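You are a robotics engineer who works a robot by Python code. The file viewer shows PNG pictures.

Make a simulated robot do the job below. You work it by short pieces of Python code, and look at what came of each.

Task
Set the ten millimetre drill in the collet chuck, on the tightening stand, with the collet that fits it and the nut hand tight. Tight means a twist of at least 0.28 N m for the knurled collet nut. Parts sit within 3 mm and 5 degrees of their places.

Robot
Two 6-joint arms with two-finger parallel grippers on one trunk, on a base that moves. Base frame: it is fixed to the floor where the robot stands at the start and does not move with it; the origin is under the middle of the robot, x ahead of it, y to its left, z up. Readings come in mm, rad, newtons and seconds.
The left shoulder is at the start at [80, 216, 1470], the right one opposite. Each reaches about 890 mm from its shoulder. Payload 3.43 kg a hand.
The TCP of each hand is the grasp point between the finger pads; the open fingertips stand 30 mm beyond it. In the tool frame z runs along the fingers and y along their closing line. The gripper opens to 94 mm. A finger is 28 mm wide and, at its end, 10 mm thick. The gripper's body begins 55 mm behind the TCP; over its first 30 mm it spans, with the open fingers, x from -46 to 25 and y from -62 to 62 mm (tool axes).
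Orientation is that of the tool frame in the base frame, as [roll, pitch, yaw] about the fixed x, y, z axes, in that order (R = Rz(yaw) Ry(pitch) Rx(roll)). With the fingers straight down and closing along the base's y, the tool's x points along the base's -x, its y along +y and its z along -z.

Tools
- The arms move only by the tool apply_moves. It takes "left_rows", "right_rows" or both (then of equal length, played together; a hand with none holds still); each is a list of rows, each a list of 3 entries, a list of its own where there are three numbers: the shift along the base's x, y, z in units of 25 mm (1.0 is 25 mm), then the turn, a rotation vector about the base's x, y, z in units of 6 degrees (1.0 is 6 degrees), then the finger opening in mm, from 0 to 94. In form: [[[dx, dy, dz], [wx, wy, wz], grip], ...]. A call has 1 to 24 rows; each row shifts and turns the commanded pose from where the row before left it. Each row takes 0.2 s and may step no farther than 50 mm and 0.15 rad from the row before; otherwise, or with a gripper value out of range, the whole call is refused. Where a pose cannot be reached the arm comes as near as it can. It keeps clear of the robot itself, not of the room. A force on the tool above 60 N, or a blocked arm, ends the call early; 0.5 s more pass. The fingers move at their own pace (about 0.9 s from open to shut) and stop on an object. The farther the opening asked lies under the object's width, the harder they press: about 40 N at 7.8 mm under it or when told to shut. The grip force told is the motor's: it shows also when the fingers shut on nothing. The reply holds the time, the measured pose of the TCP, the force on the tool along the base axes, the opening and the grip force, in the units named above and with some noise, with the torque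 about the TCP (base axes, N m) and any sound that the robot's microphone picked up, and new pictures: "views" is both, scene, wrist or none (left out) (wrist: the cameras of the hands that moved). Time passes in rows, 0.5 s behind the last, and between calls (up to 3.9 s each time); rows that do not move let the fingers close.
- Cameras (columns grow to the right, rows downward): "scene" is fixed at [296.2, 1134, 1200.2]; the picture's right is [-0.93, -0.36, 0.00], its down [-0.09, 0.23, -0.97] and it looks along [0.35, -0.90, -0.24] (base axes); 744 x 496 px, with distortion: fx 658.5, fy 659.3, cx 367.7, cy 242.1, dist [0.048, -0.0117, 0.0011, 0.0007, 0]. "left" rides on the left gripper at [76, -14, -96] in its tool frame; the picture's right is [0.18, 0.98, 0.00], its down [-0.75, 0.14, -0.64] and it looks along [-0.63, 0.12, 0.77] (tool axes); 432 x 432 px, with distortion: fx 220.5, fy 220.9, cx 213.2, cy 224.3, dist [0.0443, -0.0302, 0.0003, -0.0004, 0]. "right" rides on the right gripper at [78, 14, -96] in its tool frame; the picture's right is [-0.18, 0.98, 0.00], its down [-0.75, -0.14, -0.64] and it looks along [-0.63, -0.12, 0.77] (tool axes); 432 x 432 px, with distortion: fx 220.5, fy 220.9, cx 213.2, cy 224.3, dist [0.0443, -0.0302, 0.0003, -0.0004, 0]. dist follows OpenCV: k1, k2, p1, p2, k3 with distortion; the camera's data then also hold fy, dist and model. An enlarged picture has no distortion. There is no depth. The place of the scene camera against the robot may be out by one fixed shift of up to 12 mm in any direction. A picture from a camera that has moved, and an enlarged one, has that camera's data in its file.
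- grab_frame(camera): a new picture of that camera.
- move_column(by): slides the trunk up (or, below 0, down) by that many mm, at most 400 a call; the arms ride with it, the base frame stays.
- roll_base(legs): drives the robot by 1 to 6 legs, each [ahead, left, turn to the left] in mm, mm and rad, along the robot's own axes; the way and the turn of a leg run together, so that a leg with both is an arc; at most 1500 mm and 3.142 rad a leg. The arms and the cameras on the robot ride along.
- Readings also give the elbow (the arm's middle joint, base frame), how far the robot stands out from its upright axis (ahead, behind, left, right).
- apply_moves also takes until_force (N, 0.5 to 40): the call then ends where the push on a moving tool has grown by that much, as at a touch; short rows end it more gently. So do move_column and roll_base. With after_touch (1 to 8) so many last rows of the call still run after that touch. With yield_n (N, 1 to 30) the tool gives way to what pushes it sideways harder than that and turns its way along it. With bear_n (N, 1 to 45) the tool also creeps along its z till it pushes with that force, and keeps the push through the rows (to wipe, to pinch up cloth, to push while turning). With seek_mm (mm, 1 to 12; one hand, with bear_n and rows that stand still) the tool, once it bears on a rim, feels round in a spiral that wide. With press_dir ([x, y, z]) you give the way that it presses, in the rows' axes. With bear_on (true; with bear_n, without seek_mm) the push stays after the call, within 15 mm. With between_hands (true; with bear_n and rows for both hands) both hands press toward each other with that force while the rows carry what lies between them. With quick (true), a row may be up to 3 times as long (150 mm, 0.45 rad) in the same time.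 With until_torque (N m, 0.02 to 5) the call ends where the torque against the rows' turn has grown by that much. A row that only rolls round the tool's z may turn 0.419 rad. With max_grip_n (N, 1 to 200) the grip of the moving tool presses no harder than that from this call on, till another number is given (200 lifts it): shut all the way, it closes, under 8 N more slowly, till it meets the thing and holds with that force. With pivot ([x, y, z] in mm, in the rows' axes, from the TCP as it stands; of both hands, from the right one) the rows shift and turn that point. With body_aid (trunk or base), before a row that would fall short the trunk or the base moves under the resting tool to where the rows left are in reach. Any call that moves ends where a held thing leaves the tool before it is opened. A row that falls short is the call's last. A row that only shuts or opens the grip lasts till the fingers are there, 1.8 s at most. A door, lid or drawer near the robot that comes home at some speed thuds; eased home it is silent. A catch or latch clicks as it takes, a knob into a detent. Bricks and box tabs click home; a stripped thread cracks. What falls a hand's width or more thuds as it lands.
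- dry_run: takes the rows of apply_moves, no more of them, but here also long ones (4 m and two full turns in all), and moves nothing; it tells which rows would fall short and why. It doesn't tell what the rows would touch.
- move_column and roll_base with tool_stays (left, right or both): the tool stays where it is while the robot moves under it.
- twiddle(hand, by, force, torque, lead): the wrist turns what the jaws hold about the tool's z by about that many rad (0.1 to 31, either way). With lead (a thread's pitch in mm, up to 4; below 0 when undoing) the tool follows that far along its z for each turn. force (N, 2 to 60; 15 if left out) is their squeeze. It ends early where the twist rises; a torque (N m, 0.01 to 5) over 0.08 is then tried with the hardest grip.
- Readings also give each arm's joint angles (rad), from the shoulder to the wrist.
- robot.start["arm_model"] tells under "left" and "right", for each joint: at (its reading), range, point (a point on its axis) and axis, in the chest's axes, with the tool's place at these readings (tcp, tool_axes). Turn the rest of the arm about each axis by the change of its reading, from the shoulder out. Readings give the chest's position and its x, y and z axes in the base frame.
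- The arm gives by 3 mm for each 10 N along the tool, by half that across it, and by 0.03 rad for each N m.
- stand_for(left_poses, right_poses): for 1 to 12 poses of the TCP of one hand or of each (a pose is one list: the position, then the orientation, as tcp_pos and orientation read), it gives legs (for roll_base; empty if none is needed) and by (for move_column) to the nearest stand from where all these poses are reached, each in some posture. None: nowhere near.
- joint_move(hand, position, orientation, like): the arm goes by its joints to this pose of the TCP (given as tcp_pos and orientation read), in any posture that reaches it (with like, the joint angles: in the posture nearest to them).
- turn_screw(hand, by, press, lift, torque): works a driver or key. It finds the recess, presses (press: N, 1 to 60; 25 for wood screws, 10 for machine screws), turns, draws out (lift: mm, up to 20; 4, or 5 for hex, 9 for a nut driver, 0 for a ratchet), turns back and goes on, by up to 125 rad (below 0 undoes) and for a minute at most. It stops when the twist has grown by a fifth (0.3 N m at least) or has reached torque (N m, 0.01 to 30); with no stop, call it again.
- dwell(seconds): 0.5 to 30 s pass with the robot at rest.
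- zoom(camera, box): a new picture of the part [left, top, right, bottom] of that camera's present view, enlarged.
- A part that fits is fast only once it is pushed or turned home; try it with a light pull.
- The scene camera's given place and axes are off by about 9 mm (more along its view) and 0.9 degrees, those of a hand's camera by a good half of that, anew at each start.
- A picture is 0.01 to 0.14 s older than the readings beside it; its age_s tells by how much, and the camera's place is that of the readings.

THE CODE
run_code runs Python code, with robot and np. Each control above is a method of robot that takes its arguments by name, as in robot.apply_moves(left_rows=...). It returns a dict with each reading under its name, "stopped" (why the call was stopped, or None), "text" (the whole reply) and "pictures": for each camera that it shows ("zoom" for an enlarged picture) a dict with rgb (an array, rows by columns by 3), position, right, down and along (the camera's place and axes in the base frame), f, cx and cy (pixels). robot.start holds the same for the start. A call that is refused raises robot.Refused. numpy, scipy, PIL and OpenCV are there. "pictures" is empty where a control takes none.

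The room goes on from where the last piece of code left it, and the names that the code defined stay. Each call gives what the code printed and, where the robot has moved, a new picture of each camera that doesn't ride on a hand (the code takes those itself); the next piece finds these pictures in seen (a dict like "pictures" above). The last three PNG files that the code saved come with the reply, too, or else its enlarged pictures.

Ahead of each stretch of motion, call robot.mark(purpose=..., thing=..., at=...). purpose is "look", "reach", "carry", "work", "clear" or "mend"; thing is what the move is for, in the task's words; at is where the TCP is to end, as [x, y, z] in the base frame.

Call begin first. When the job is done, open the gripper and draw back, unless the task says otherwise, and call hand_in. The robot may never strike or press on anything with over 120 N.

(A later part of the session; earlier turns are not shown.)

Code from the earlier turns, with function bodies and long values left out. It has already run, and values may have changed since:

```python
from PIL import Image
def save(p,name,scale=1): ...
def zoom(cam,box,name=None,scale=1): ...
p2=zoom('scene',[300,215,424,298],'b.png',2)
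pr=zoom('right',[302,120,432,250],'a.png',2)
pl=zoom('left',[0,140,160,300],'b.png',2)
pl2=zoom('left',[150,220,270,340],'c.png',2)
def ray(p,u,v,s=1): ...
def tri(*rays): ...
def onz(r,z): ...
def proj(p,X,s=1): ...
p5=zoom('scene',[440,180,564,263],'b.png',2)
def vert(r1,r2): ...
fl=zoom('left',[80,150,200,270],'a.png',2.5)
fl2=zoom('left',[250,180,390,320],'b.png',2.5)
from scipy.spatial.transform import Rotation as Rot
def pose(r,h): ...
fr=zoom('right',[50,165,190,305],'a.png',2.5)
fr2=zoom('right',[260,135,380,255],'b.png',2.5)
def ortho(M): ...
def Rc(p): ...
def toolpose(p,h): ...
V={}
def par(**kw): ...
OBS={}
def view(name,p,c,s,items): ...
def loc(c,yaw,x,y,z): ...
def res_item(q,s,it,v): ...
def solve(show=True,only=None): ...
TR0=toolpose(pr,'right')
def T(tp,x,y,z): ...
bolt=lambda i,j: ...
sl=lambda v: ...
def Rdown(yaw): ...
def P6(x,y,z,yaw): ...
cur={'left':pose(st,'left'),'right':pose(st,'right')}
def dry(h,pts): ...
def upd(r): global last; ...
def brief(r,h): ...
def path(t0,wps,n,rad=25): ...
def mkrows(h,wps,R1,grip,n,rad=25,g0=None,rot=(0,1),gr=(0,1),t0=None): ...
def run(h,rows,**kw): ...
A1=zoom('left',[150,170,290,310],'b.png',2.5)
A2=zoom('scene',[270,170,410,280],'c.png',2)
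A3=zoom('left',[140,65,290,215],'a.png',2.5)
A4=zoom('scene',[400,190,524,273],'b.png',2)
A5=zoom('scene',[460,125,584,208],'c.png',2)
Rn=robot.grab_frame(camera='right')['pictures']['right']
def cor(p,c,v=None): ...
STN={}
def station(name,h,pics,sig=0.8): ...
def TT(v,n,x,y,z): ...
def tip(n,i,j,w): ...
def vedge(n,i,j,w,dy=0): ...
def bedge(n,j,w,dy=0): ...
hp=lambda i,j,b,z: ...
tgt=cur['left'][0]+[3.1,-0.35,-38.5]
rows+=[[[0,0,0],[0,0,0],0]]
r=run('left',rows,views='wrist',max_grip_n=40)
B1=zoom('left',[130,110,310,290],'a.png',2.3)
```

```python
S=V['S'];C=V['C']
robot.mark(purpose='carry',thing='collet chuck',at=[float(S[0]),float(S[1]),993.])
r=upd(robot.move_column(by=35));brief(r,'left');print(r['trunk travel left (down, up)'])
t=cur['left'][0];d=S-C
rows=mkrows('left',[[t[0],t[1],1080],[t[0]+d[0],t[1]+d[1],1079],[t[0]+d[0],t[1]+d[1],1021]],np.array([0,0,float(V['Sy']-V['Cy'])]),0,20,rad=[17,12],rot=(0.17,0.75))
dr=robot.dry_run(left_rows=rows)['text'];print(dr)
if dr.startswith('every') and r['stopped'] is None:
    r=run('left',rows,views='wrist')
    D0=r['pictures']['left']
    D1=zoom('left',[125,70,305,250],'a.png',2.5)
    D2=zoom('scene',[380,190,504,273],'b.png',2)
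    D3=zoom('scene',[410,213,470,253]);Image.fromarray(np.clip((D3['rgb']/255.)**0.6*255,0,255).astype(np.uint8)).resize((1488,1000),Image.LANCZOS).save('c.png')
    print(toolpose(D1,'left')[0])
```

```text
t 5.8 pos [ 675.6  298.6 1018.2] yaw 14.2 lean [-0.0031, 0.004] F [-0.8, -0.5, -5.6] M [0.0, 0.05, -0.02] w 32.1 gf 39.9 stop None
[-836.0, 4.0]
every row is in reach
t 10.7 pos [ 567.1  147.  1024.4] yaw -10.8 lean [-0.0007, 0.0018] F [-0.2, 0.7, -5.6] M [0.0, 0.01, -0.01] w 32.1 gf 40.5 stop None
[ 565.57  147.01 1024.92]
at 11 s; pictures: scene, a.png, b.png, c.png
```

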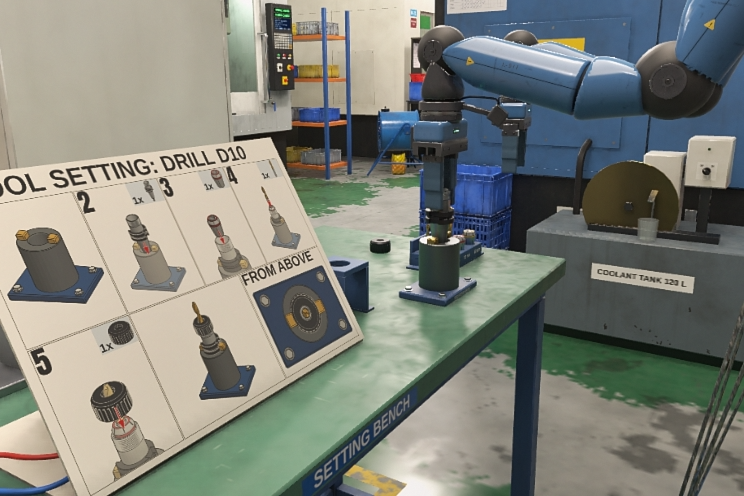

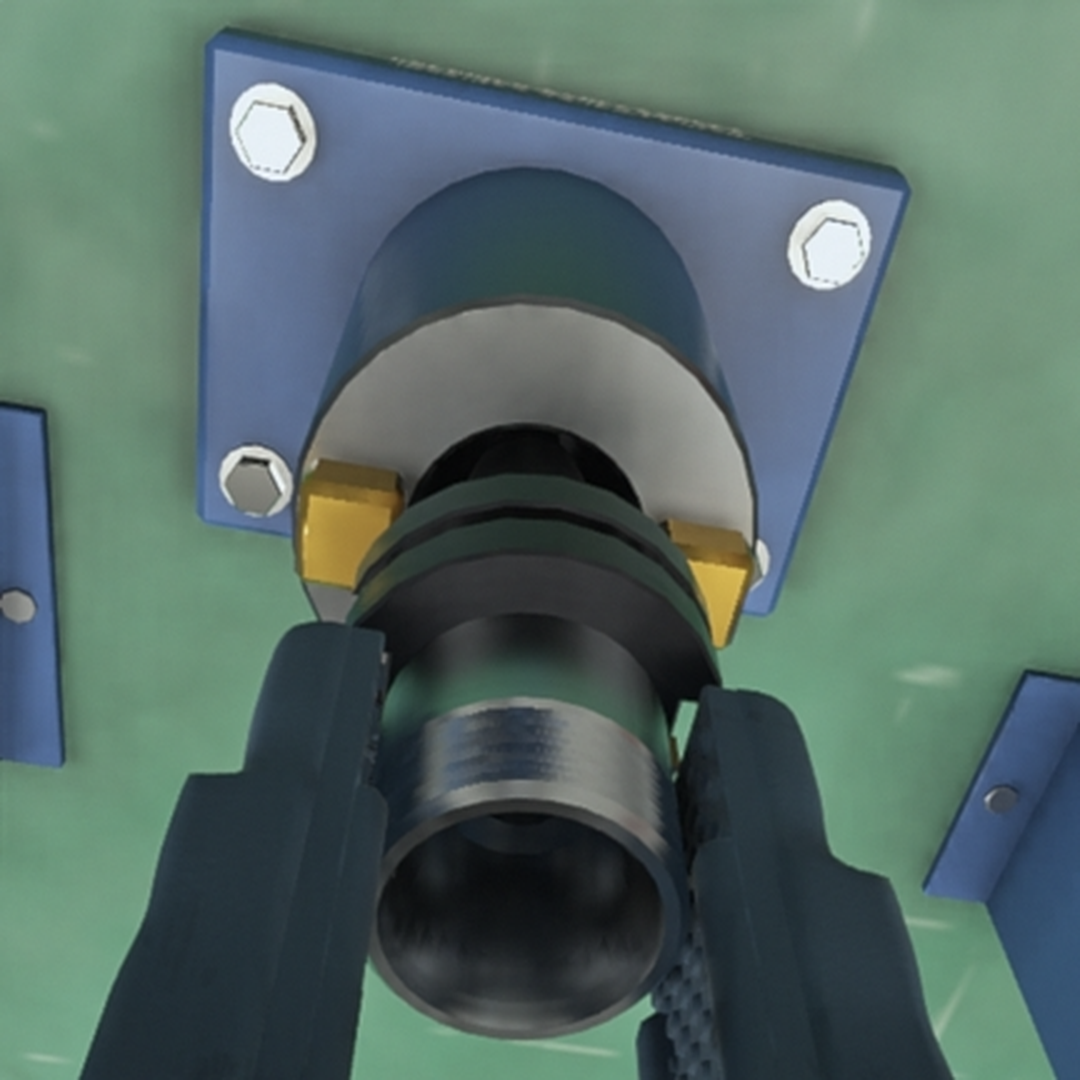

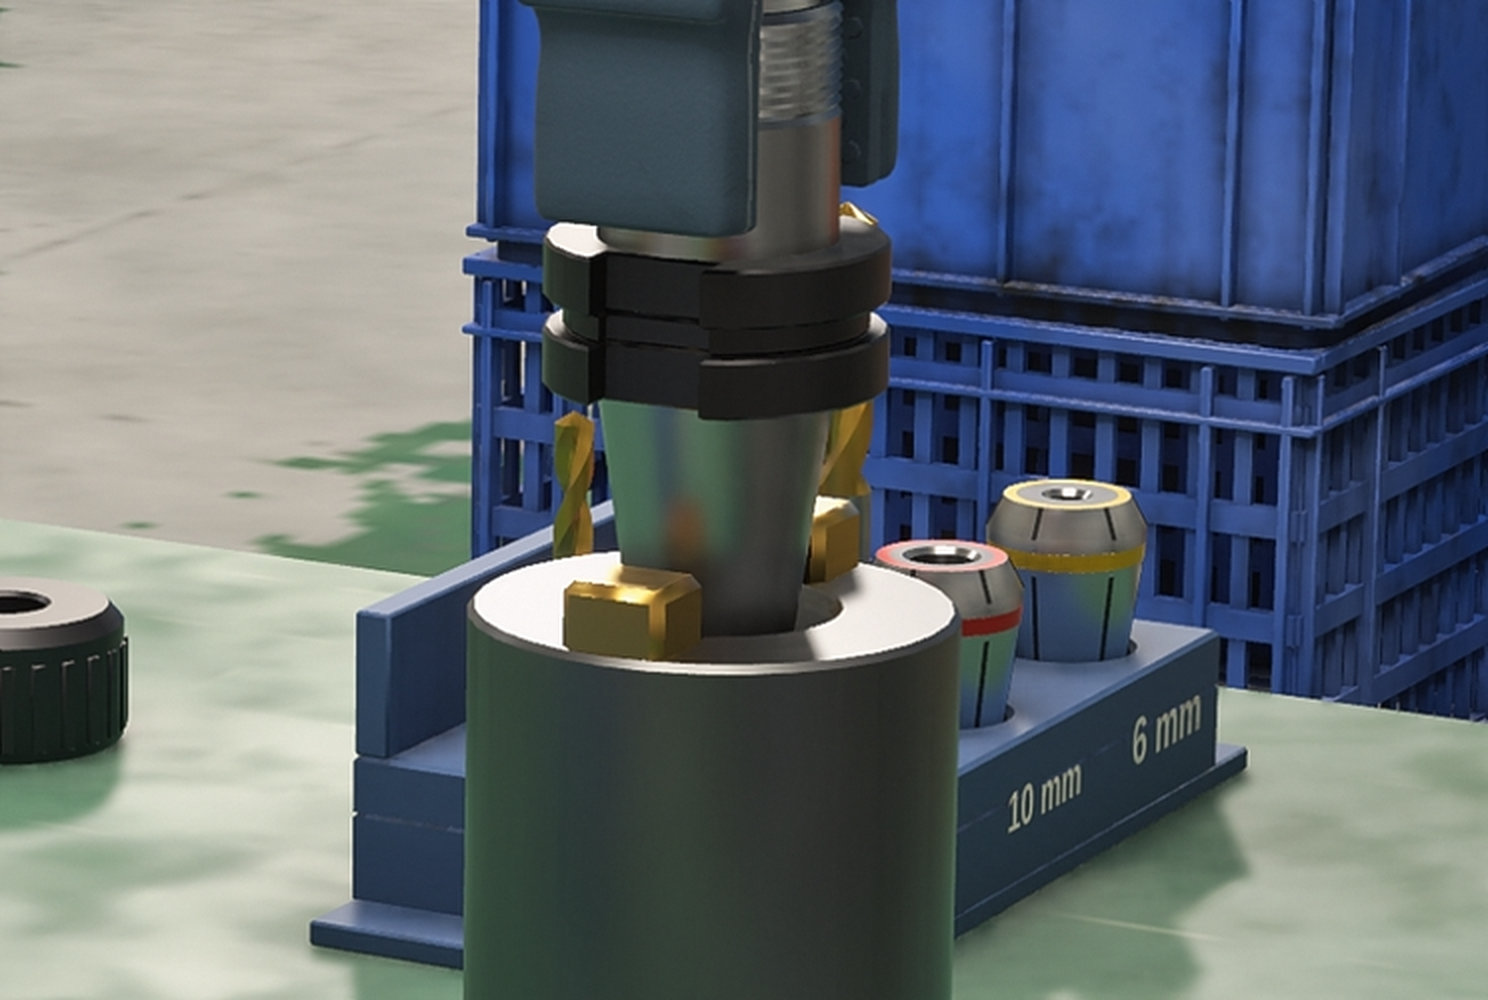

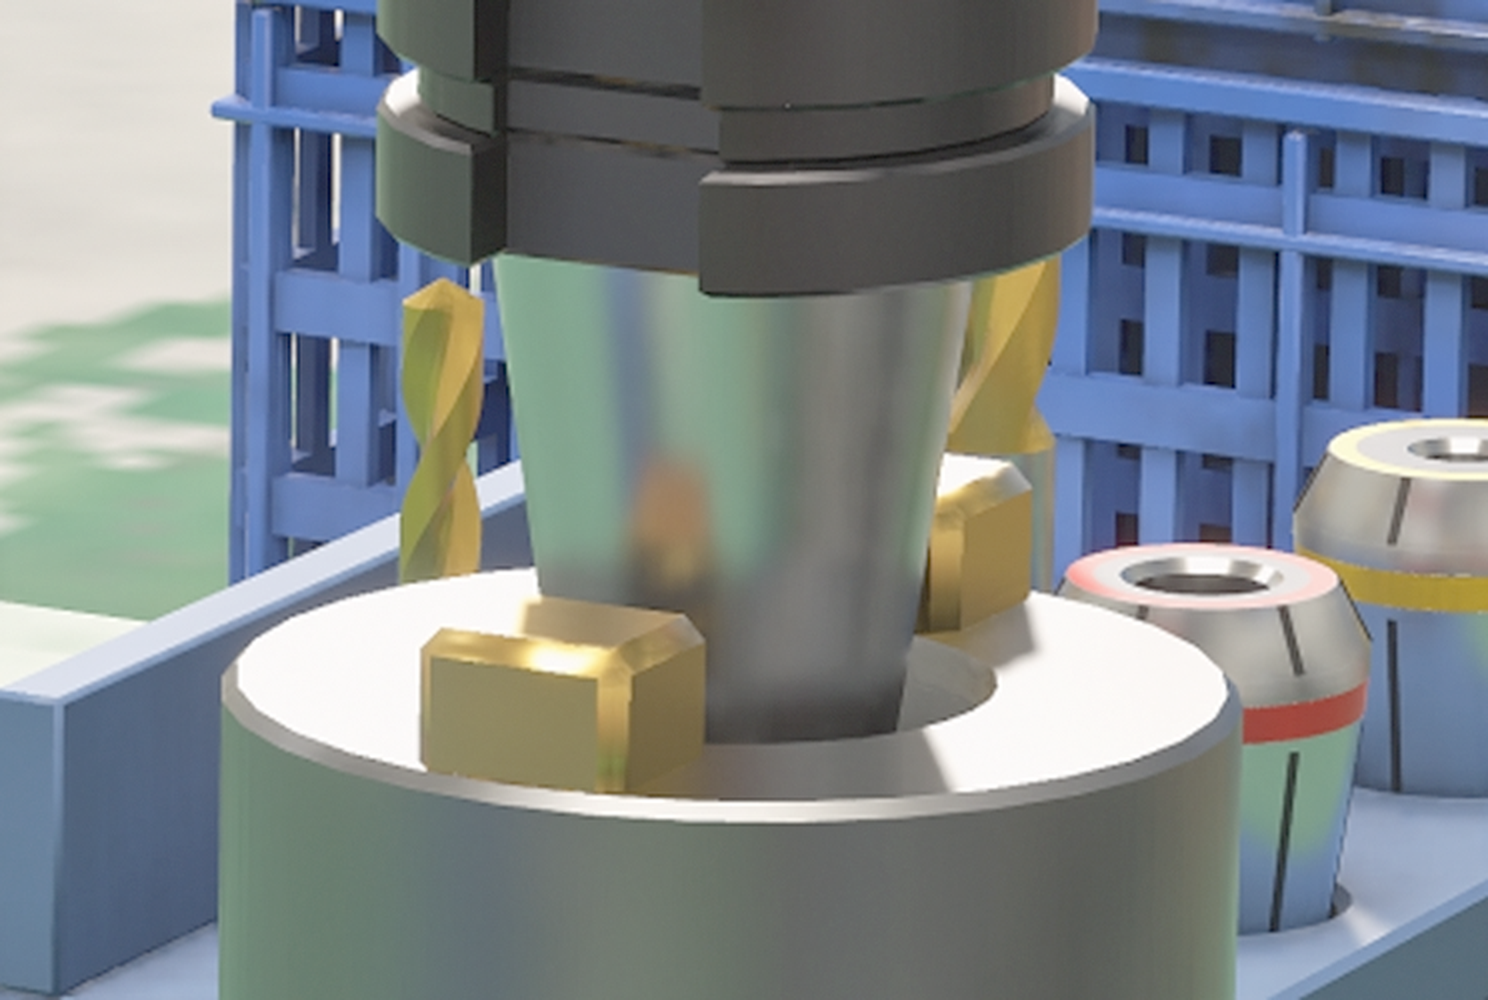

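```python
station('L2','left',[D1])
par(C2=(list(V['S']),5),Cy2=(-0.19,0.1),dz2=(40,5))
view('D1',D1,'left',2.5,[('pt',bolt(-1,-1),(269,138),.4),('pt',bolt(-1,1),(833,252),.4),('pt',bolt(1,-1),(251,486),.4),('pt',lambda v:np.r_[v['rf'],v['z0']+v['hf']],(62,767),.6),
  ('pt',hp(-1,-1,'hb','f'),(1027,677),.6),('pt',hp(1,-1,'hb','f'),(923,893),.6),
  ('cir',lambda v:(np.r_[v['S'],v['Sz']],v['SRi']),[(530,423),(445,451),(610,456),(638,500)],.3),('cyl',lambda v:(v['S'],v['SR']),[(362,288),(315,415),(700,305),(737,420)],.4),
  ('cir',lambda v:(np.r_[v['C2'],v['Fb']+v['dz2']],v['FR']),[(530,474),(430,496),(640,511),(375,548),(680,550)],.3),
  ('cir',lambda v:(np.r_[v['C2'],v['Cz']+v['dz2']],v['CRi']),[(379,910),(663,920),(520,812),(520,1020)],.3)])
view('D3',D3,'scene',2,[('cyl',lambda v:(v['C2'],v['FR']),[(377,120),(377,205),(1094,125),(1092,220)],.2),('cyl',lambda v:(v['S'],v['SR']),[(220,700),(218,980),(1243,720),(1237,980)],.15),
  ('pt',lambda v:loc(v['C2'],v['Cy2'],v['sw'],sl(v),v['Fb']+v['dz2']),(470,265),.15),('pt',lambda v:loc(v['C2'],v['Cy2'],-v['sw'],sl(v),v['Fb']+v['dz2']),(699,296),.15)])
solve(only=['S','Sy','Sz','C2','Cy2','dz2','Fb','L0','L1','L2','z0','left_t','left_r','scene_t','scene_r'])
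print(V['S']-V['C2'],np.degrees(V['Sy']-V['Cy2']),V['Fb']+V['dz2']-V['Sz'])
```

```text
scene_t [-2.98, 5.31, -5.9] +- [1.834, 1.405, 3.262]
scene_r [-0.0024, -0.0024, 0.0068] +- [0.001, 0.002, 0.001]
left_t [1.41, -5.95, 0.71] +- [0.296, 0.308, 0.561]
left_r [-0.0088, -0.0071, 0.0009] +- [0.001, 0.002, 0.001]
z0 851.01 +- [0.812]
S [565.58, 146.96] +- [0.481, 0.576]
Sy -0.1896 +- [0.003]
Sz 938.04 +- [0.595]
Fb 930.09 +- [0.616]
L0 [0.5881, -0.4061, 0.2369] +- [0.596, 0.555, 0.509]
L1 [-1.13, 0.41, -0.64] +- [0.655, 0.573, 0.502]
L2 [0.475, -0.0298, -0.6209] +- [0.489, 0.548, 0.572]
C2 [566.01, 147.07] +- [0.481, 0.58]
Cy2 -0.1854 +- [0.008]
dz2 38.49 +- [0.254]
fl [0.06, 0.22]
fl2 [0.14, 0.07]
fr [0.1, 0.24]
fr2 [0.15, 0.35, 0.05, 0.18, 0.06]
p5 [0.27, 0.28, 0.24, 0.23, 0.18]
p3 [0.08, 0.22, 0.17, 0.27, 0.24]
p1 [0.15, 0.09, 0.08, 0.15]
pr [0.03, 0.04]
pl [0.3, 0.4, 0.43, 1.44]
p4 [0.17, 0.18, 0.25]
pl2 [0.35, 0.11, 0.17, 0.38, 0.09, 0.04, 0.01]
p2 [0.04, 0.17, 0.36, 0.56]
S0 [0.06]
k2 [0.08, 0.02, 0.06, 0.02, 0.17, 0.1]
k1 [0.18, 0.06, 0.07, 0.11, 0.08, 0.03, 0.08, 0.04, 0.42]
A5 [0.37, 0.14, 0.23, 0.27]
A2 [0.27, 0.26, 0.28, 0.06]
A4 [0.1, 0.17]
A1 [0.23, 0.21, 0.26]
A3 [0.68, 0.42, 0.17, 0.12, 0.54, 0.26, 0.29, 0.27, 0.39, 0.2, 0.24, 0.13]
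D1 [0.14, 0.16, 0.39, 0.05, 0.36, 0.18, 0.08, 0.4, 0.4, 0.43]
D3 [0.18, 0.2, 0.07, 0.11]
[-0.43 -0.11] -0.24175398250915606 30.54562675364525
at 11 s; pictures: none, as the robot has not moved
```

```python
robot.mark(purpose='carry',thing='collet chuck',at=[566.5,147.,994.])
dz=[3,5,5,5,4,3,2,1.5,1.5,1.5,1.5,1.5]
rows=[[[(-0.43/25/3 if i<3 else 0),(-0.11/25/3 if i<3 else 0),-d/25],[0,0,(-0.24/6/3 if i<3 else 0)],0] for i,d in enumerate(dz)]
r=run('left',rows,views='wrist',until_force=10);print(r['text'][:400])
E1=zoom('left',[125,90,305,270],'a.png',2)
E3=zoom('scene',[410,213,470,253]);Image.fromarray(np.clip((E3['rgb']/255.)**0.6*255,0,255).astype(np.uint8)).resize((1488,1000),Image.LANCZOS).save('c.png')
print(toolpose(E1,'left')[0])
```

```text
t 13.6 pos [565.1 146.5 992.6] yaw -10.8 lean [-0.0001, -0.0004] F [-0.3, 0.8, 3.2] M [-0.08, 0.06, -0.02] w 32.1 gf 40.1 stop None
time: 13.6
left_tcp_pos: [565.1, 146.5, 992.6]
left_orientation: [3.142, 0.0, 2.953]
left_wrist_force: [-0.3, 0.8, 3.2]
left_moment: [-0.08, 0.06, -0.02]
left_grip_width: 32.1
left_finger_force: 40.1
left_joint angles: [-0.141, 0.386, 0.0, 1.349, 0.0, -1.735, -0.047]
left_elbow: [249.7, 191.8, 1184.2]
right_tcp_pos: [512.5, -222.9, 1036.0]
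right_orientation: [3.141, 0.0, 3.141]
right_wrist_force: 
[564.94 146.95 993.63]
at 14 s; pictures: scene, a.png, c.png
```

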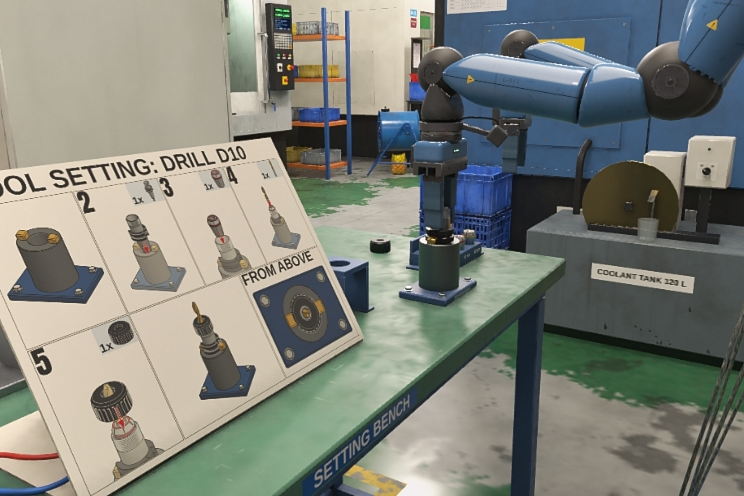

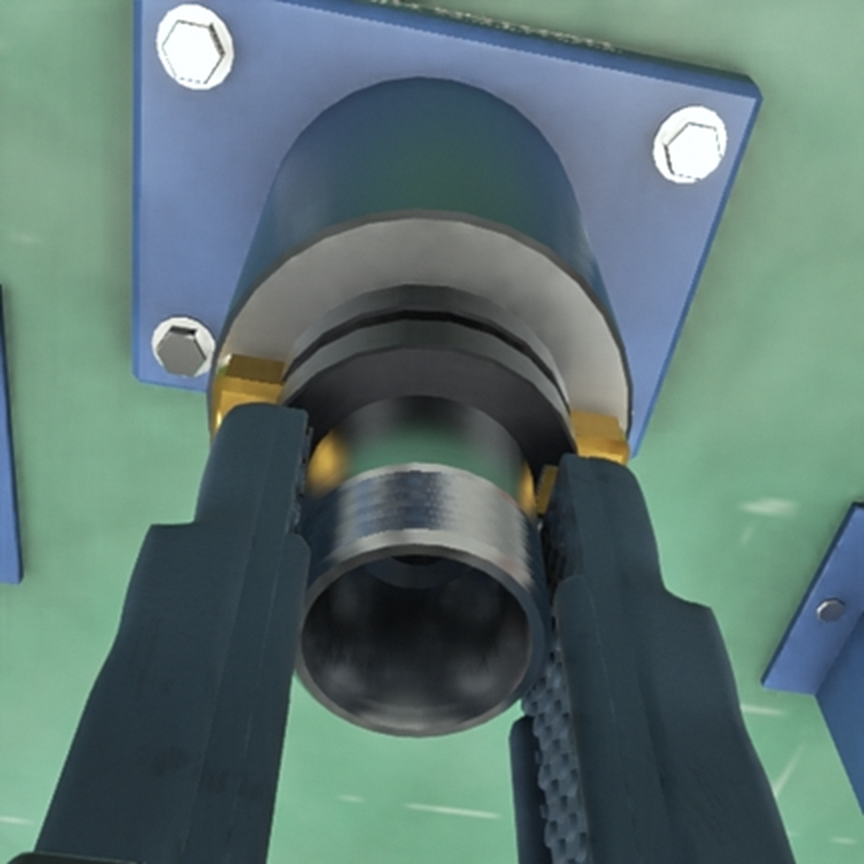

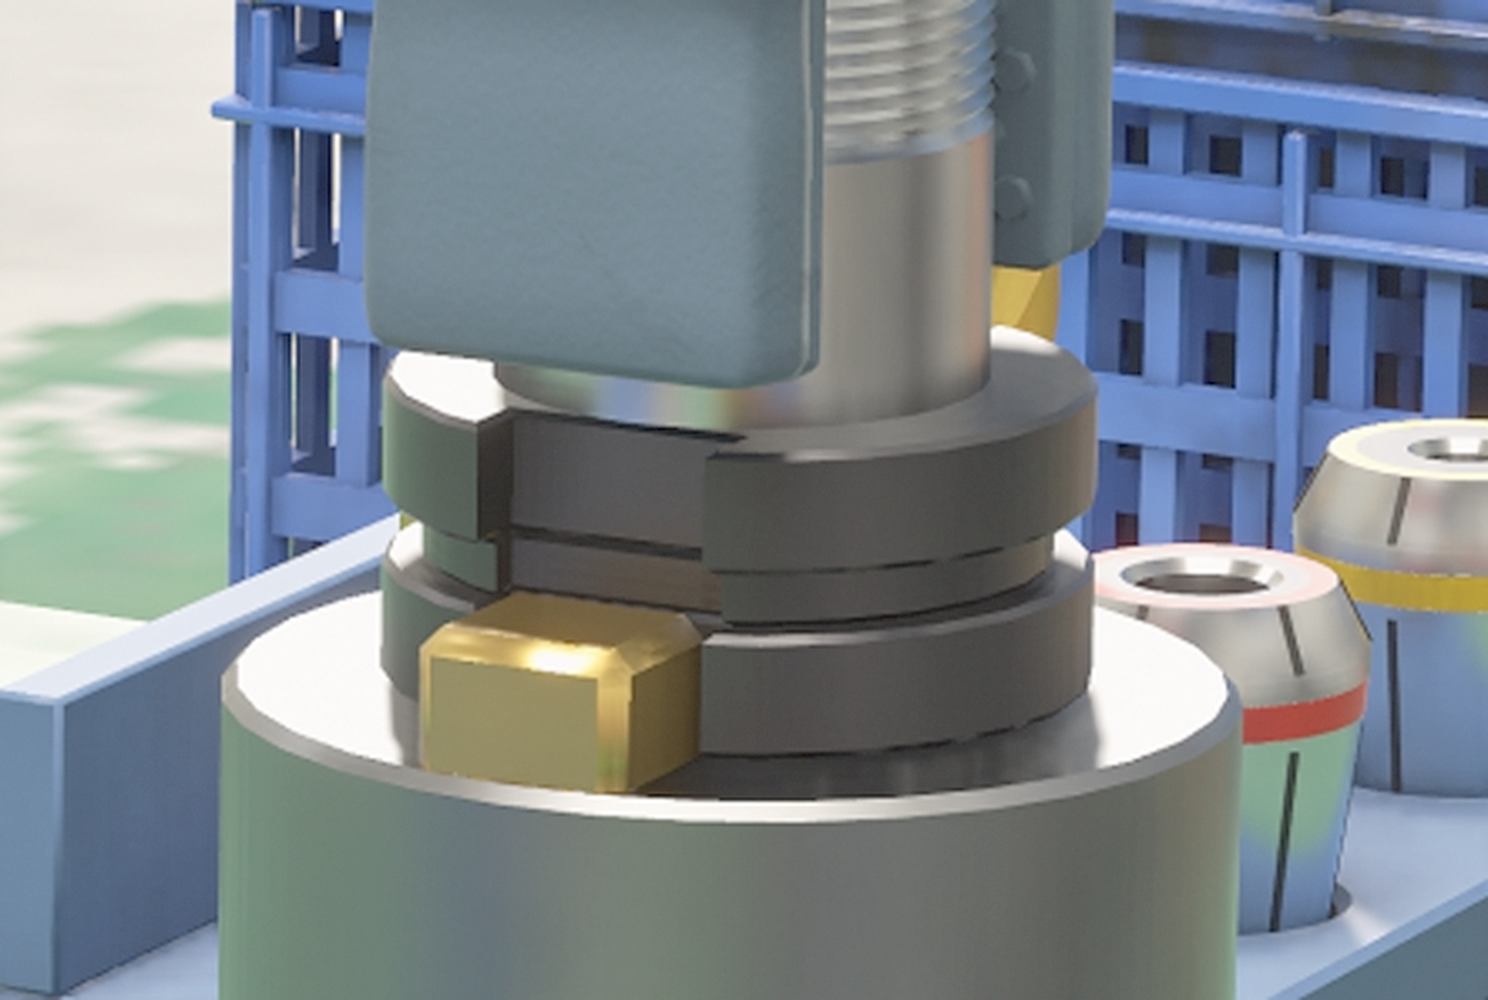

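```python
q=cor(p2,'scene')
par(N=([745,-70],30),NR=(21,3),Nh=(22,5),Nri=(8,3),Nrt=(18,3))
view('p2n',p2,'scene',2,[('cyl',lambda v:(v['N'],v['NR']),[(837,345),(838,420),(1089,345),(1089,420)],.2),('cir',lambda v:(np.r_[v['N'],v['z0']+0.5],v['NR']-1.2),[(963,464),(900,459),(1030,458)],.3),
 ('cir',lambda v:(np.r_[v['N'],v['z0']+v['Nh']],v['Nri']),[(913,302),(1012,302),(963,314),(963,290)],.2),('cir',lambda v:(np.r_[v['N'],v['z0']+v['Nh']],v['Nrt']),[(854,303),(1071,303),(963,329),(963,277)],.2)])
solve(show=False,only=['N','NR','Nh','Nri','Nrt','red','yel','Kz','rc'])
q=cor(pr,'right');qs=cor(A4,'scene');zr=V['rc'][2]
d8=onz(ray(q,500,529,2),zr);d6=onz(ray(q,764,531,2),zr);print('D8,D6 holes',d8,d6,'D10',2*d8-d6)
print('D8 tip',tri(ray(qs,475,303,2),ray(q,725,752,2)))
D10=d8[:2]+V['yel']-V['red'];print(D10)
def atdepth(q,u,v_,s,c):
    o,d=ray(q,u,v_,s);w=np.r_[c[:2]-o[:2],0];w/=np.linalg.norm(w);return o+d*((np.r_[c[:2],0]-o)@w)/(d@w)
for uv in ((607,201),(576,222),(639,222),(605,495)): print(atdepth(qs,*uv,2,D10))
print('collet profile')
for uv in ((764,493),(893,495),(749,525),(908,528),(906,550),(905,562),(892,650)): 
    X=atdepth(qs,*uv,2,V['yel']);print(np.linalg.norm(X[:2]-V['yel']).round(2),(X[2]-V['Kz']).round(2))
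def zlim(sh,H,p):
    r=np.linalg.norm(np.array(p[:2])-sh)
    lo=H-np.sqrt(max(675**2-r*r,0))-203; hi=H-np.sqrt(max(364.3**2-(r-303.3)**2,0))+100.9-205
    return int(r),int(lo),int(hi)
for bx,by,th in ((0,0,0),(100,0,0),(100,-50,0),(120,-75,0),(140,-100,0),(100,-50,0.15),(100,-80,0.2),(80,-60,0.3)):
    sh=loc((bx,by),th,80,-216,0)[:2]
    for H in (1506,1440): print(bx,by,th,H,[zlim(sh,H,p) for p in (V['red'],D10,V['N'],V['S'])])
```

```text
red [578.0, -33.42] +- [0.658, 1.155]
yel [569.19, -80.36] +- [0.663, 0.97]
Kz 902.41 +- [0.708]
rc [547.75, -98.88, 877.06] +- [0.718, 1.038, 0.795]
N [744.38, -61.37] +- [1.125, 1.909]
NR 21.1 +- [0.123]
Nh 23.08 +- [0.214]
Nri 8.29 +- [0.142]
Nrt 18.15 +- [0.151]
D8,D6 holes [618.3  -39.79 877.06] [627.08   7.36 877.06] D10 [609.51 -86.94 877.06]
D8 tip (array([617.3 , -40.62, 938.22]), array([0.04, 0.04]))
[609.49 -86.73]
[608.27 -87.04 946.38]
[613.   -85.83 942.84]
[603.22 -88.32 943.02]
[607.47 -87.24 897.66]
collet profile
10.13 -0.14
10.3 0.13
12.37 -5.49
12.84 -5.23
12.64 -8.86
12.55 -10.84
10.96 -25.46
0 0 0 1506 [(530, 885, 1117), (545, 904, 1129), (682, 1303, 1401), (606, 1006, 1199)]
0 0 0 1440 [(530, 819, 1051), (545, 838, 1063), (682, 1237, 1335), (606, 940, 1133)]
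100 0 0 1506 [(437, 789, 1063), (448, 798, 1067), (585, 966, 1171), (529, 884, 1116)]
100 0 0 1440 [(437, 723, 997), (448, 732, 1001), (585, 900, 1105), (529, 818, 1050)]
100 -50 0 1506 [(460, 809, 1073), (465, 814, 1075), (600, 994, 1190), (564, 933, 1148)]
100 -50 0 1440 [(460, 743, 1007), (465, 748, 1009), (600, 928, 1124), (564, 867, 1082)]
120 -75 0 1506 [(457, 806, 1071), (457, 806, 1071), (590, 976, 1178), (570, 942, 1154)]
120 -75 0 1440 [(457, 740, 1005), (457, 740, 1005), (590, 910, 1112), (570, 876, 1088)]
140 -100 0 1506 [(456, 805, 1071), (451, 801, 1069), (582, 962, 1168), (577, 953, 1162)]
140 -100 0 1440 [(456, 739, 1005), (451, 735, 1003), (582, 896, 1102), (577, 887, 1096)]
100 -50 0.15 1506 [(426, 779, 1059), (430, 783, 1060), (565, 935, 1149), (533, 889, 1119)]
100 -50 0.15 1440 [(426, 713, 993), (430, 717, 994), (565, 869, 1083), (533, 823, 1053)]
100 -80 0.2 1506 [(431, 783, 1060), (431, 784, 1061), (565, 934, 1148), (545, 905, 1129)]
100 -80 0.2 1440 [(431, 717, 994), (431, 718, 995), (565, 868, 1082), (545, 839, 1063)]
80 -60 0.3 1506 [(414, 770, 1054), (419, 774, 1056), (554, 918, 1138), (520, 873, 1109)]
80 -60 0.3 1440 [(414, 704, 988), (419, 708, 990), (554, 852, 1072), (520, 807, 1043)]
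at 14 s; pictures: none, as the robot has not moved
```

```python
t=cur['left'][0]
rows=[[[0,0,0],[0,0,0],52]]+mkrows('left',[[t[0],t[1],1044],[405,300,1035]],Rdown(0.1),52,11,rad=22,rot=(0.25,1))
print(robot.dry_run(left_rows=rows)['text'])
robot.mark(purpose='clear',thing='collet chuck',at=[405,300,1035])
r=run('left',rows,views='wrist');print(r['stands out'])
F0=r['pictures']['left'];save(F0,'a.png',2.3)
F1=robot.grab_frame(camera='right')['pictures']['right'];save(F1,'b.png',2.3)
F2=zoom('scene',[390,185,490,252],'c.png',2)
```

```text
every row is in reach
t 18.2 pos [ 404.2  299.9 1030.3] yaw 5.2 lean [0.0018, 0.0028] F [0.4, -1.6, 0.0] M [-0.03, 0.04, -0.02] w 51.7 gf 0.1 stop None
[559.0, 332.0, 351.0, 304.0]
at 18 s; pictures: scene, a.png, b.png, c.png
```

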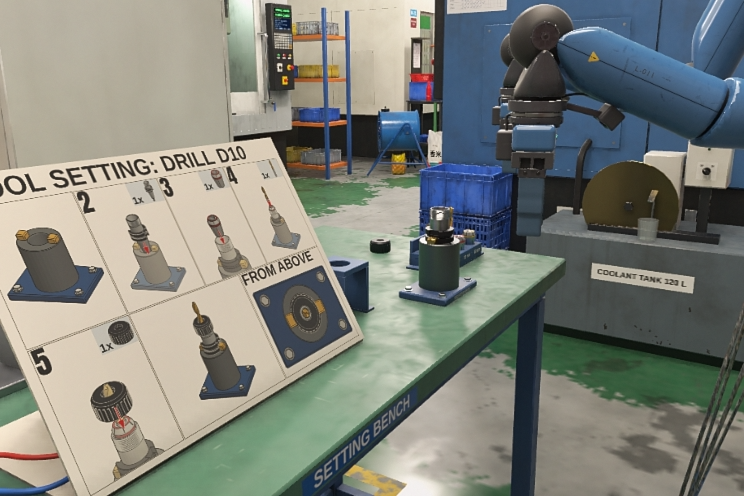

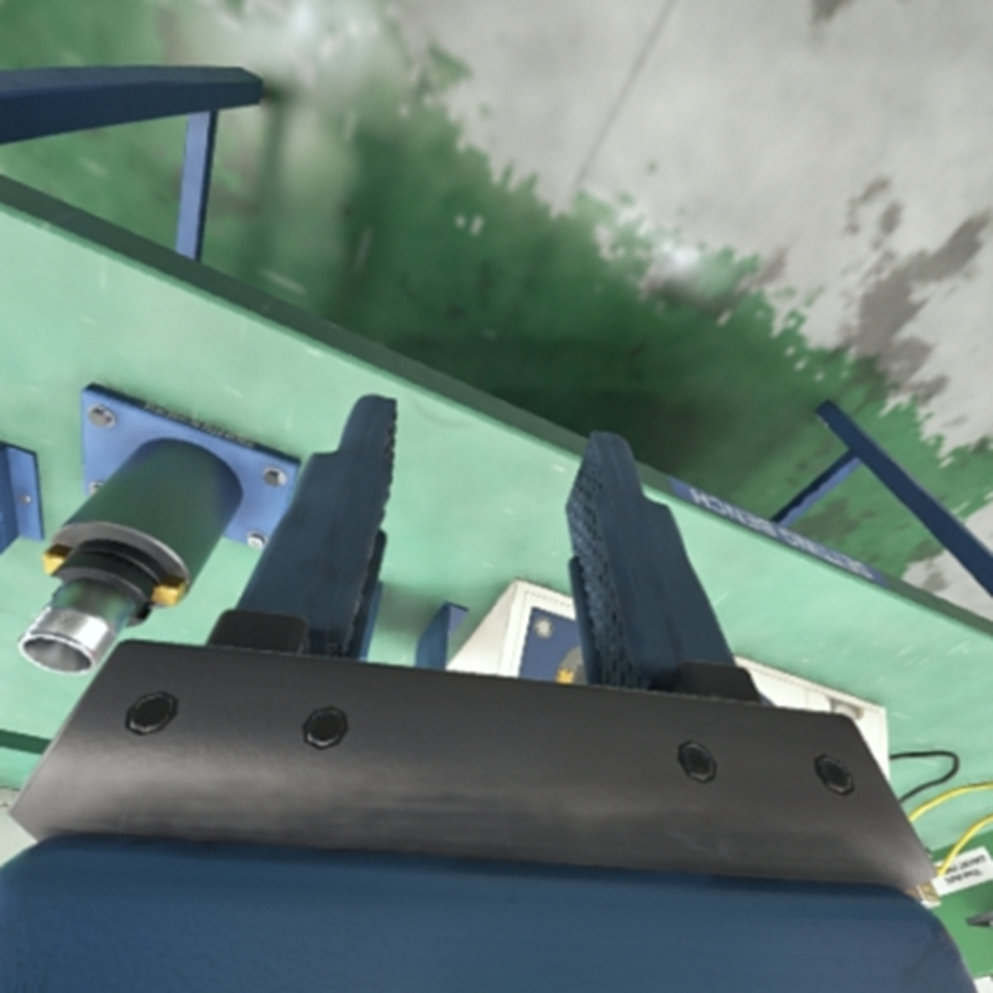

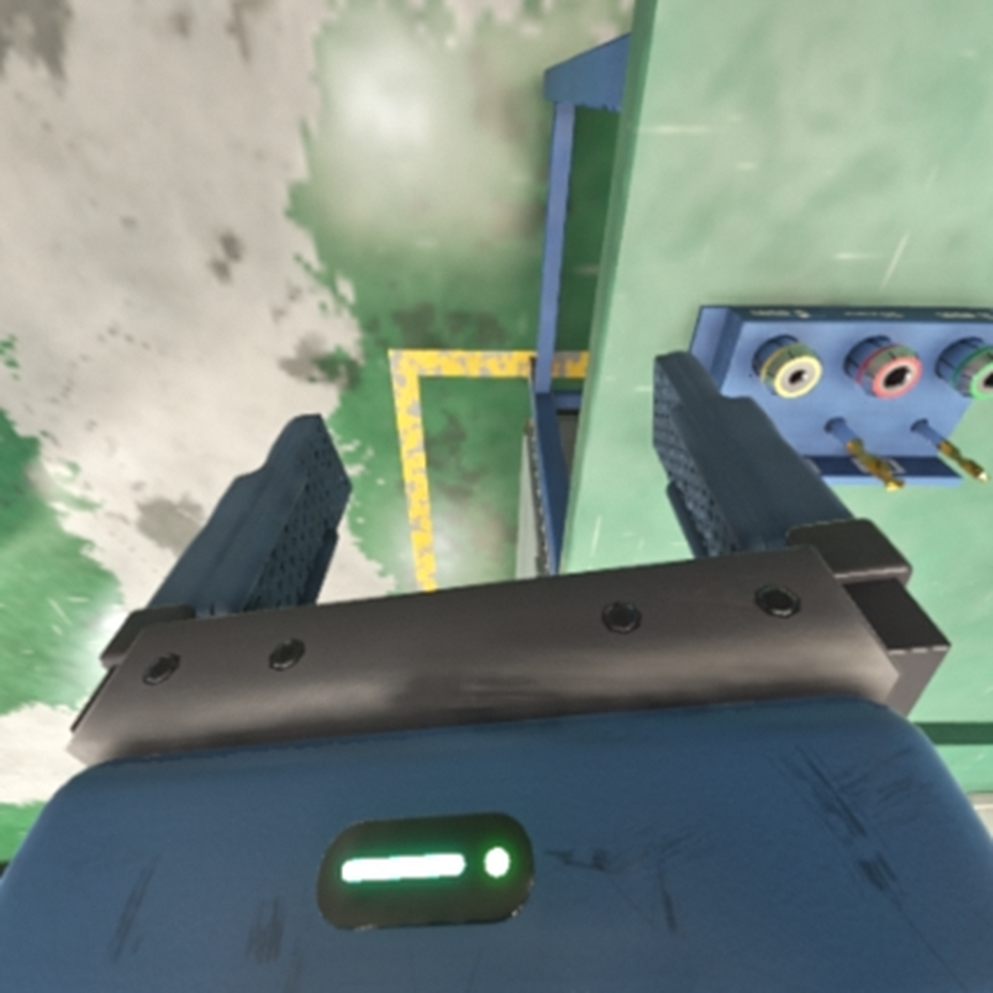

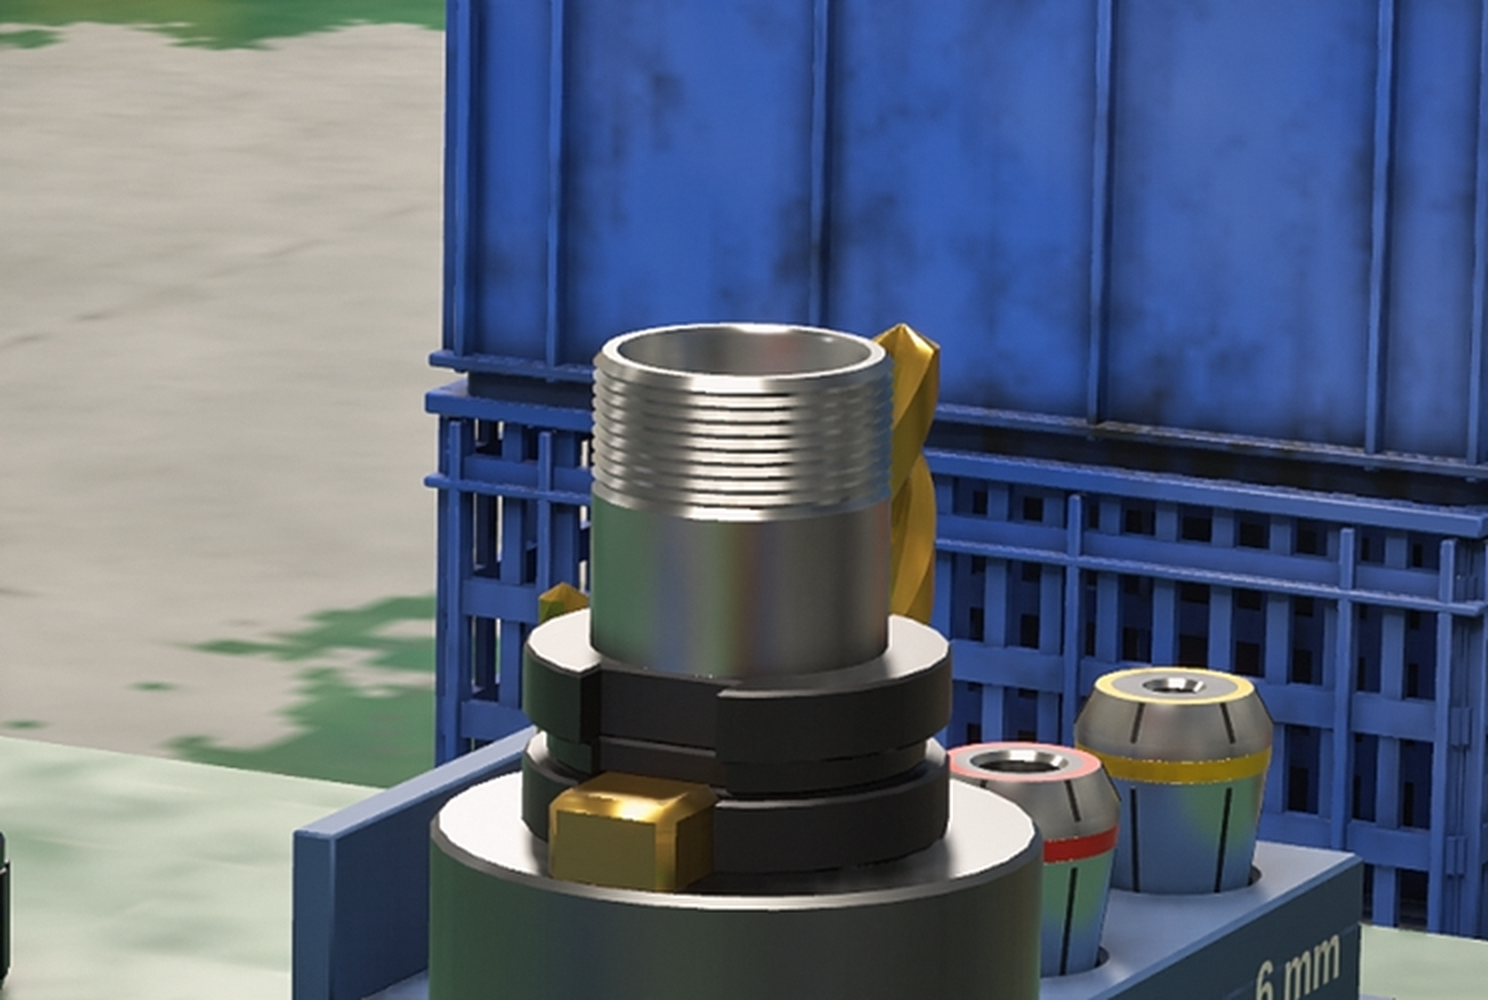

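```python
q=cor(F0,'left')
for uv in ((262,78),(262,103),(245,68),(0,0),(150,0),(300,0),(450,0),(600,0)): print(uv,onz(ray(q,*uv,2.3),0),onz(ray(q,*uv,2.3),250))
q=cor(F1,'right')
for uv in ((544,72),(544,100),(300,0),(500,0),(620,0)): print(uv,onz(ray(q,*uv,2.3),0))
for bx,by,th in ((40,-20,0.2),(50,-30,0.2),(60,-30,0.2),(70,-30,0.12)):
    sh=loc((bx,by),th,80,-216,0)[:2]
    print(bx,by,th,'R hand',loc((bx,by),th,512,-223,0),'L hand',loc((bx,by),th,404,300,0))
    for H in (1506,1380): print(H,[zlim(sh,H,p) for p in (V['red'],D10,V['N'],V['S'])])
F3=zoom('right',[302,115,432,245],'a.png',2.5)
```

```text
(262, 78) [430.54 -90.12   0.  ] [407.28  -7.88 250.  ]
(262, 103) [464.64 -90.2    0.  ] [433.8   -7.94 250.  ]
(245, 68) [ 424.6  -117.31    0.  ] [402.67 -29.02 250.  ]
(0, 0) [ 417.01 -513.67    0.  ] [ 396.77 -337.18  250.  ]
(150, 0) [ 373.86 -263.12    0.  ] [ 363.22 -142.38  250.  ]
(300, 0) [316.98 -33.73   0.  ] [319.    35.96 250.  ]
(450, 0) [256.05 190.96   0.  ] [271.63 210.65 250.  ]
(600, 0) [193.28 414.56   0.  ] [222.83 384.49 250.  ]
(544, 72) [ 434.87 -122.4     0.  ]
(544, 100) [ 471.06 -126.53    0.  ]
(300, 0) [ 278.67 -489.54    0.  ]
(500, 0) [ 336.33 -180.27    0.  ]
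(620, 0) [369.14   5.13   0.  ]
40 -20 0.2 R hand [ 586.1  -136.84    0.  ] L hand [376.35 354.28   0.  ]
1506 [(454, 804, 1070), (466, 815, 1076), (603, 999, 1195), (543, 902, 1127)]
1380 [(454, 678, 944), (466, 689, 950), (603, 873, 1069), (543, 776, 1001)]
50 -30 0.2 R hand [ 596.1  -146.84    0.  ] L hand [386.35 344.28   0.  ]
1506 [(449, 799, 1068), (459, 808, 1072), (596, 986, 1185), (542, 901, 1127)]
1380 [(449, 673, 942), (459, 682, 946), (596, 860, 1059), (542, 775, 1001)]
60 -30 0.2 R hand [ 606.1  -146.84    0.  ] L hand [396.35 344.28   0.  ]
1506 [(440, 791, 1064), (450, 800, 1068), (586, 969, 1172), (535, 891, 1121)]
1380 [(440, 665, 938), (450, 674, 942), (586, 843, 1046), (535, 765, 995)]
70 -30 0.12 R hand [ 605.01 -190.1     0.  ] L hand [435.18 316.21   0.  ]
1506 [(450, 800, 1068), (458, 807, 1072), (594, 984, 1183), (546, 906, 1130)]
1380 [(450, 674, 942), (458, 681, 946), (594, 858, 1057), (546, 780, 1004)]
at 18 s; pictures: a.png
```

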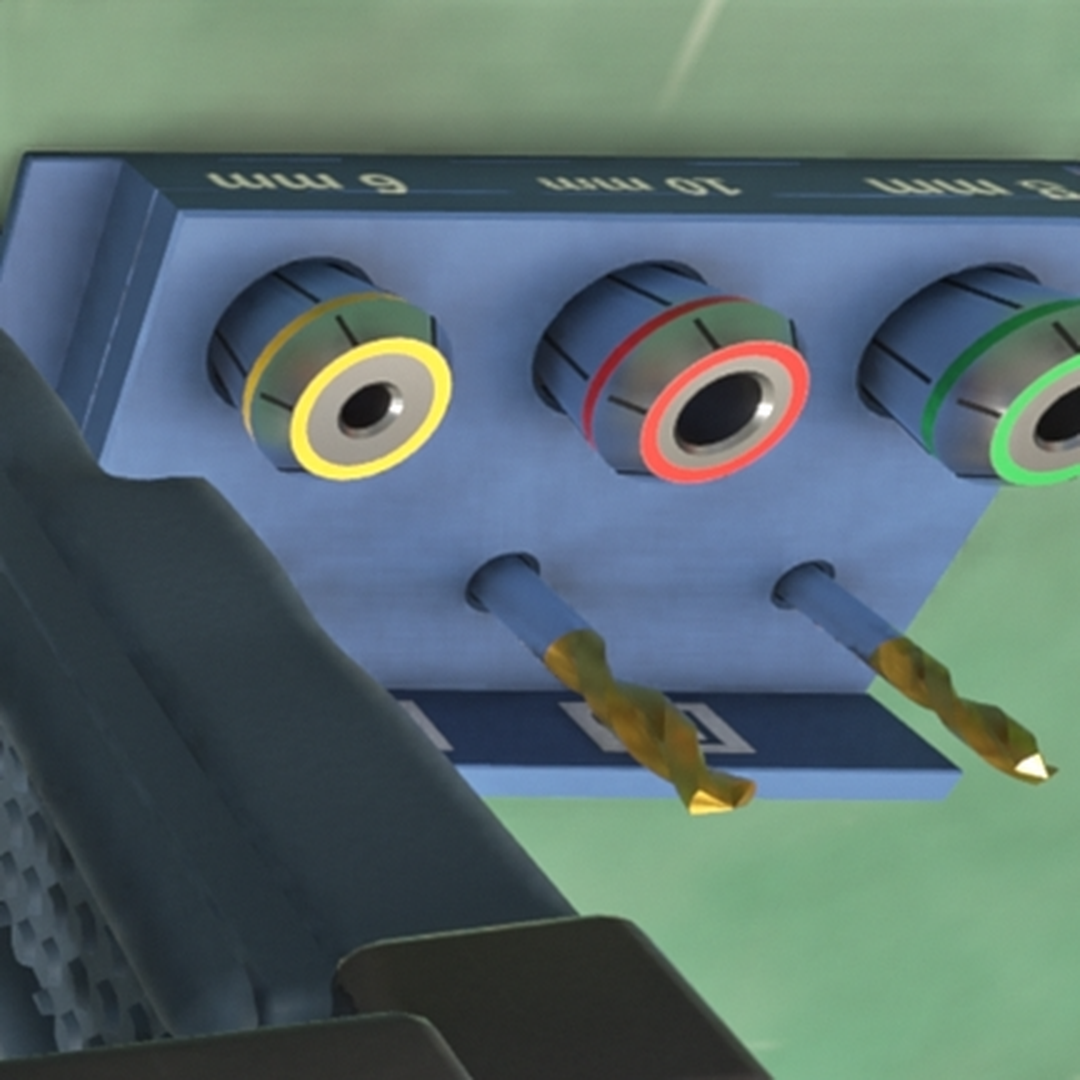

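```python
station('R1','right',[F3])
view('F3',F3,'right',2.5,[('pt',lambda v:np.r_[v['red'],v['Kz']],(723,411),.3),('pt',lambda v:np.r_[v['yel'],v['Kz']],(370,408),.3),('pt',lambda v:v['rc'],(177,212),.5),('pt',lambda v:np.r_[v['rc2'],v['z0']+v['hf']],(23,158),.5)])
red=V['red']
robot.mark(purpose='reach',thing='10 mm collet',at=[float(red[0]),float(red[1]),920.])
r=upd(robot.roll_base(legs=[[50,-25,0.2]]));brief(r,'right');brief(r,'left');print(r['robot x, y, heading'])
rows=mkrows('right',[np.r_[red,1010],np.r_[red,946]],Rdown(-0.187),37,10,rad=55,g0=94,gr=(0,0.55),rot=(0,0.7))
pts,_=path(cur['right'][0],[np.r_[red,1010],np.r_[red,946]],10,55);print(pts)
dr=robot.dry_run(right_rows=rows)['text'];print(dr)
if dr.startswith('every') and r['stopped'] is None:
    r=run('right',rows,views='wrist');rG=r
    G0=r['pictures']['right'];save(G0,'a.png',2.3)
    G1=zoom('right',[135,105,295,265],'b.png',2.5)
    G2=zoom('scene',[425,195,515,255],'c.png',2)
    print(toolpose(G1,'right')[0])
```

```text
t 20.0 pos [ 600.1 -134.9 1033.2] yaw 11.6 lean [-0.0023, 0.0012] F [0.8, -0.1, 0.0] M [0.0, 0.01, 0.0] w 93.9 gf 0.0 stop None
t 20.0 pos [ 389.   355.7 1030.6] yaw 16.8 lean [-0.0005, 0.0015] F [0.0, 0.6, 0.5] M [0.02, 0.02, -0.02] w 51.7 gf 0.1 stop None
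[50.7, -20.7, 0.203]
[[ 599.31 -131.29 1032.37]
 [ 597.03 -120.81 1029.98]
 [ 593.48 -104.5  1026.25]
 [ 589.01  -83.96 1021.48]
 [ 584.28  -62.28 1012.84]
 [ 580.52  -45.01  997.05]
 [ 578.59  -36.14  977.64]
 [ 578.04  -33.62  960.77]
 [ 578.    -33.42  949.79]
 [ 578.    -33.42  946.  ]]
every row is in reach
t 22.3 pos [576.1 -32.8 948.1] yaw -10.5 lean [-0.0017, 0.0019] F [-0.4, -0.1, 0.3] M [0.02, 0.01, -0.04] w 36.7 gf 0.1 stop None
[576.19 -33.57 946.66]
at 22 s; pictures: scene, a.png, b.png, c.png
```

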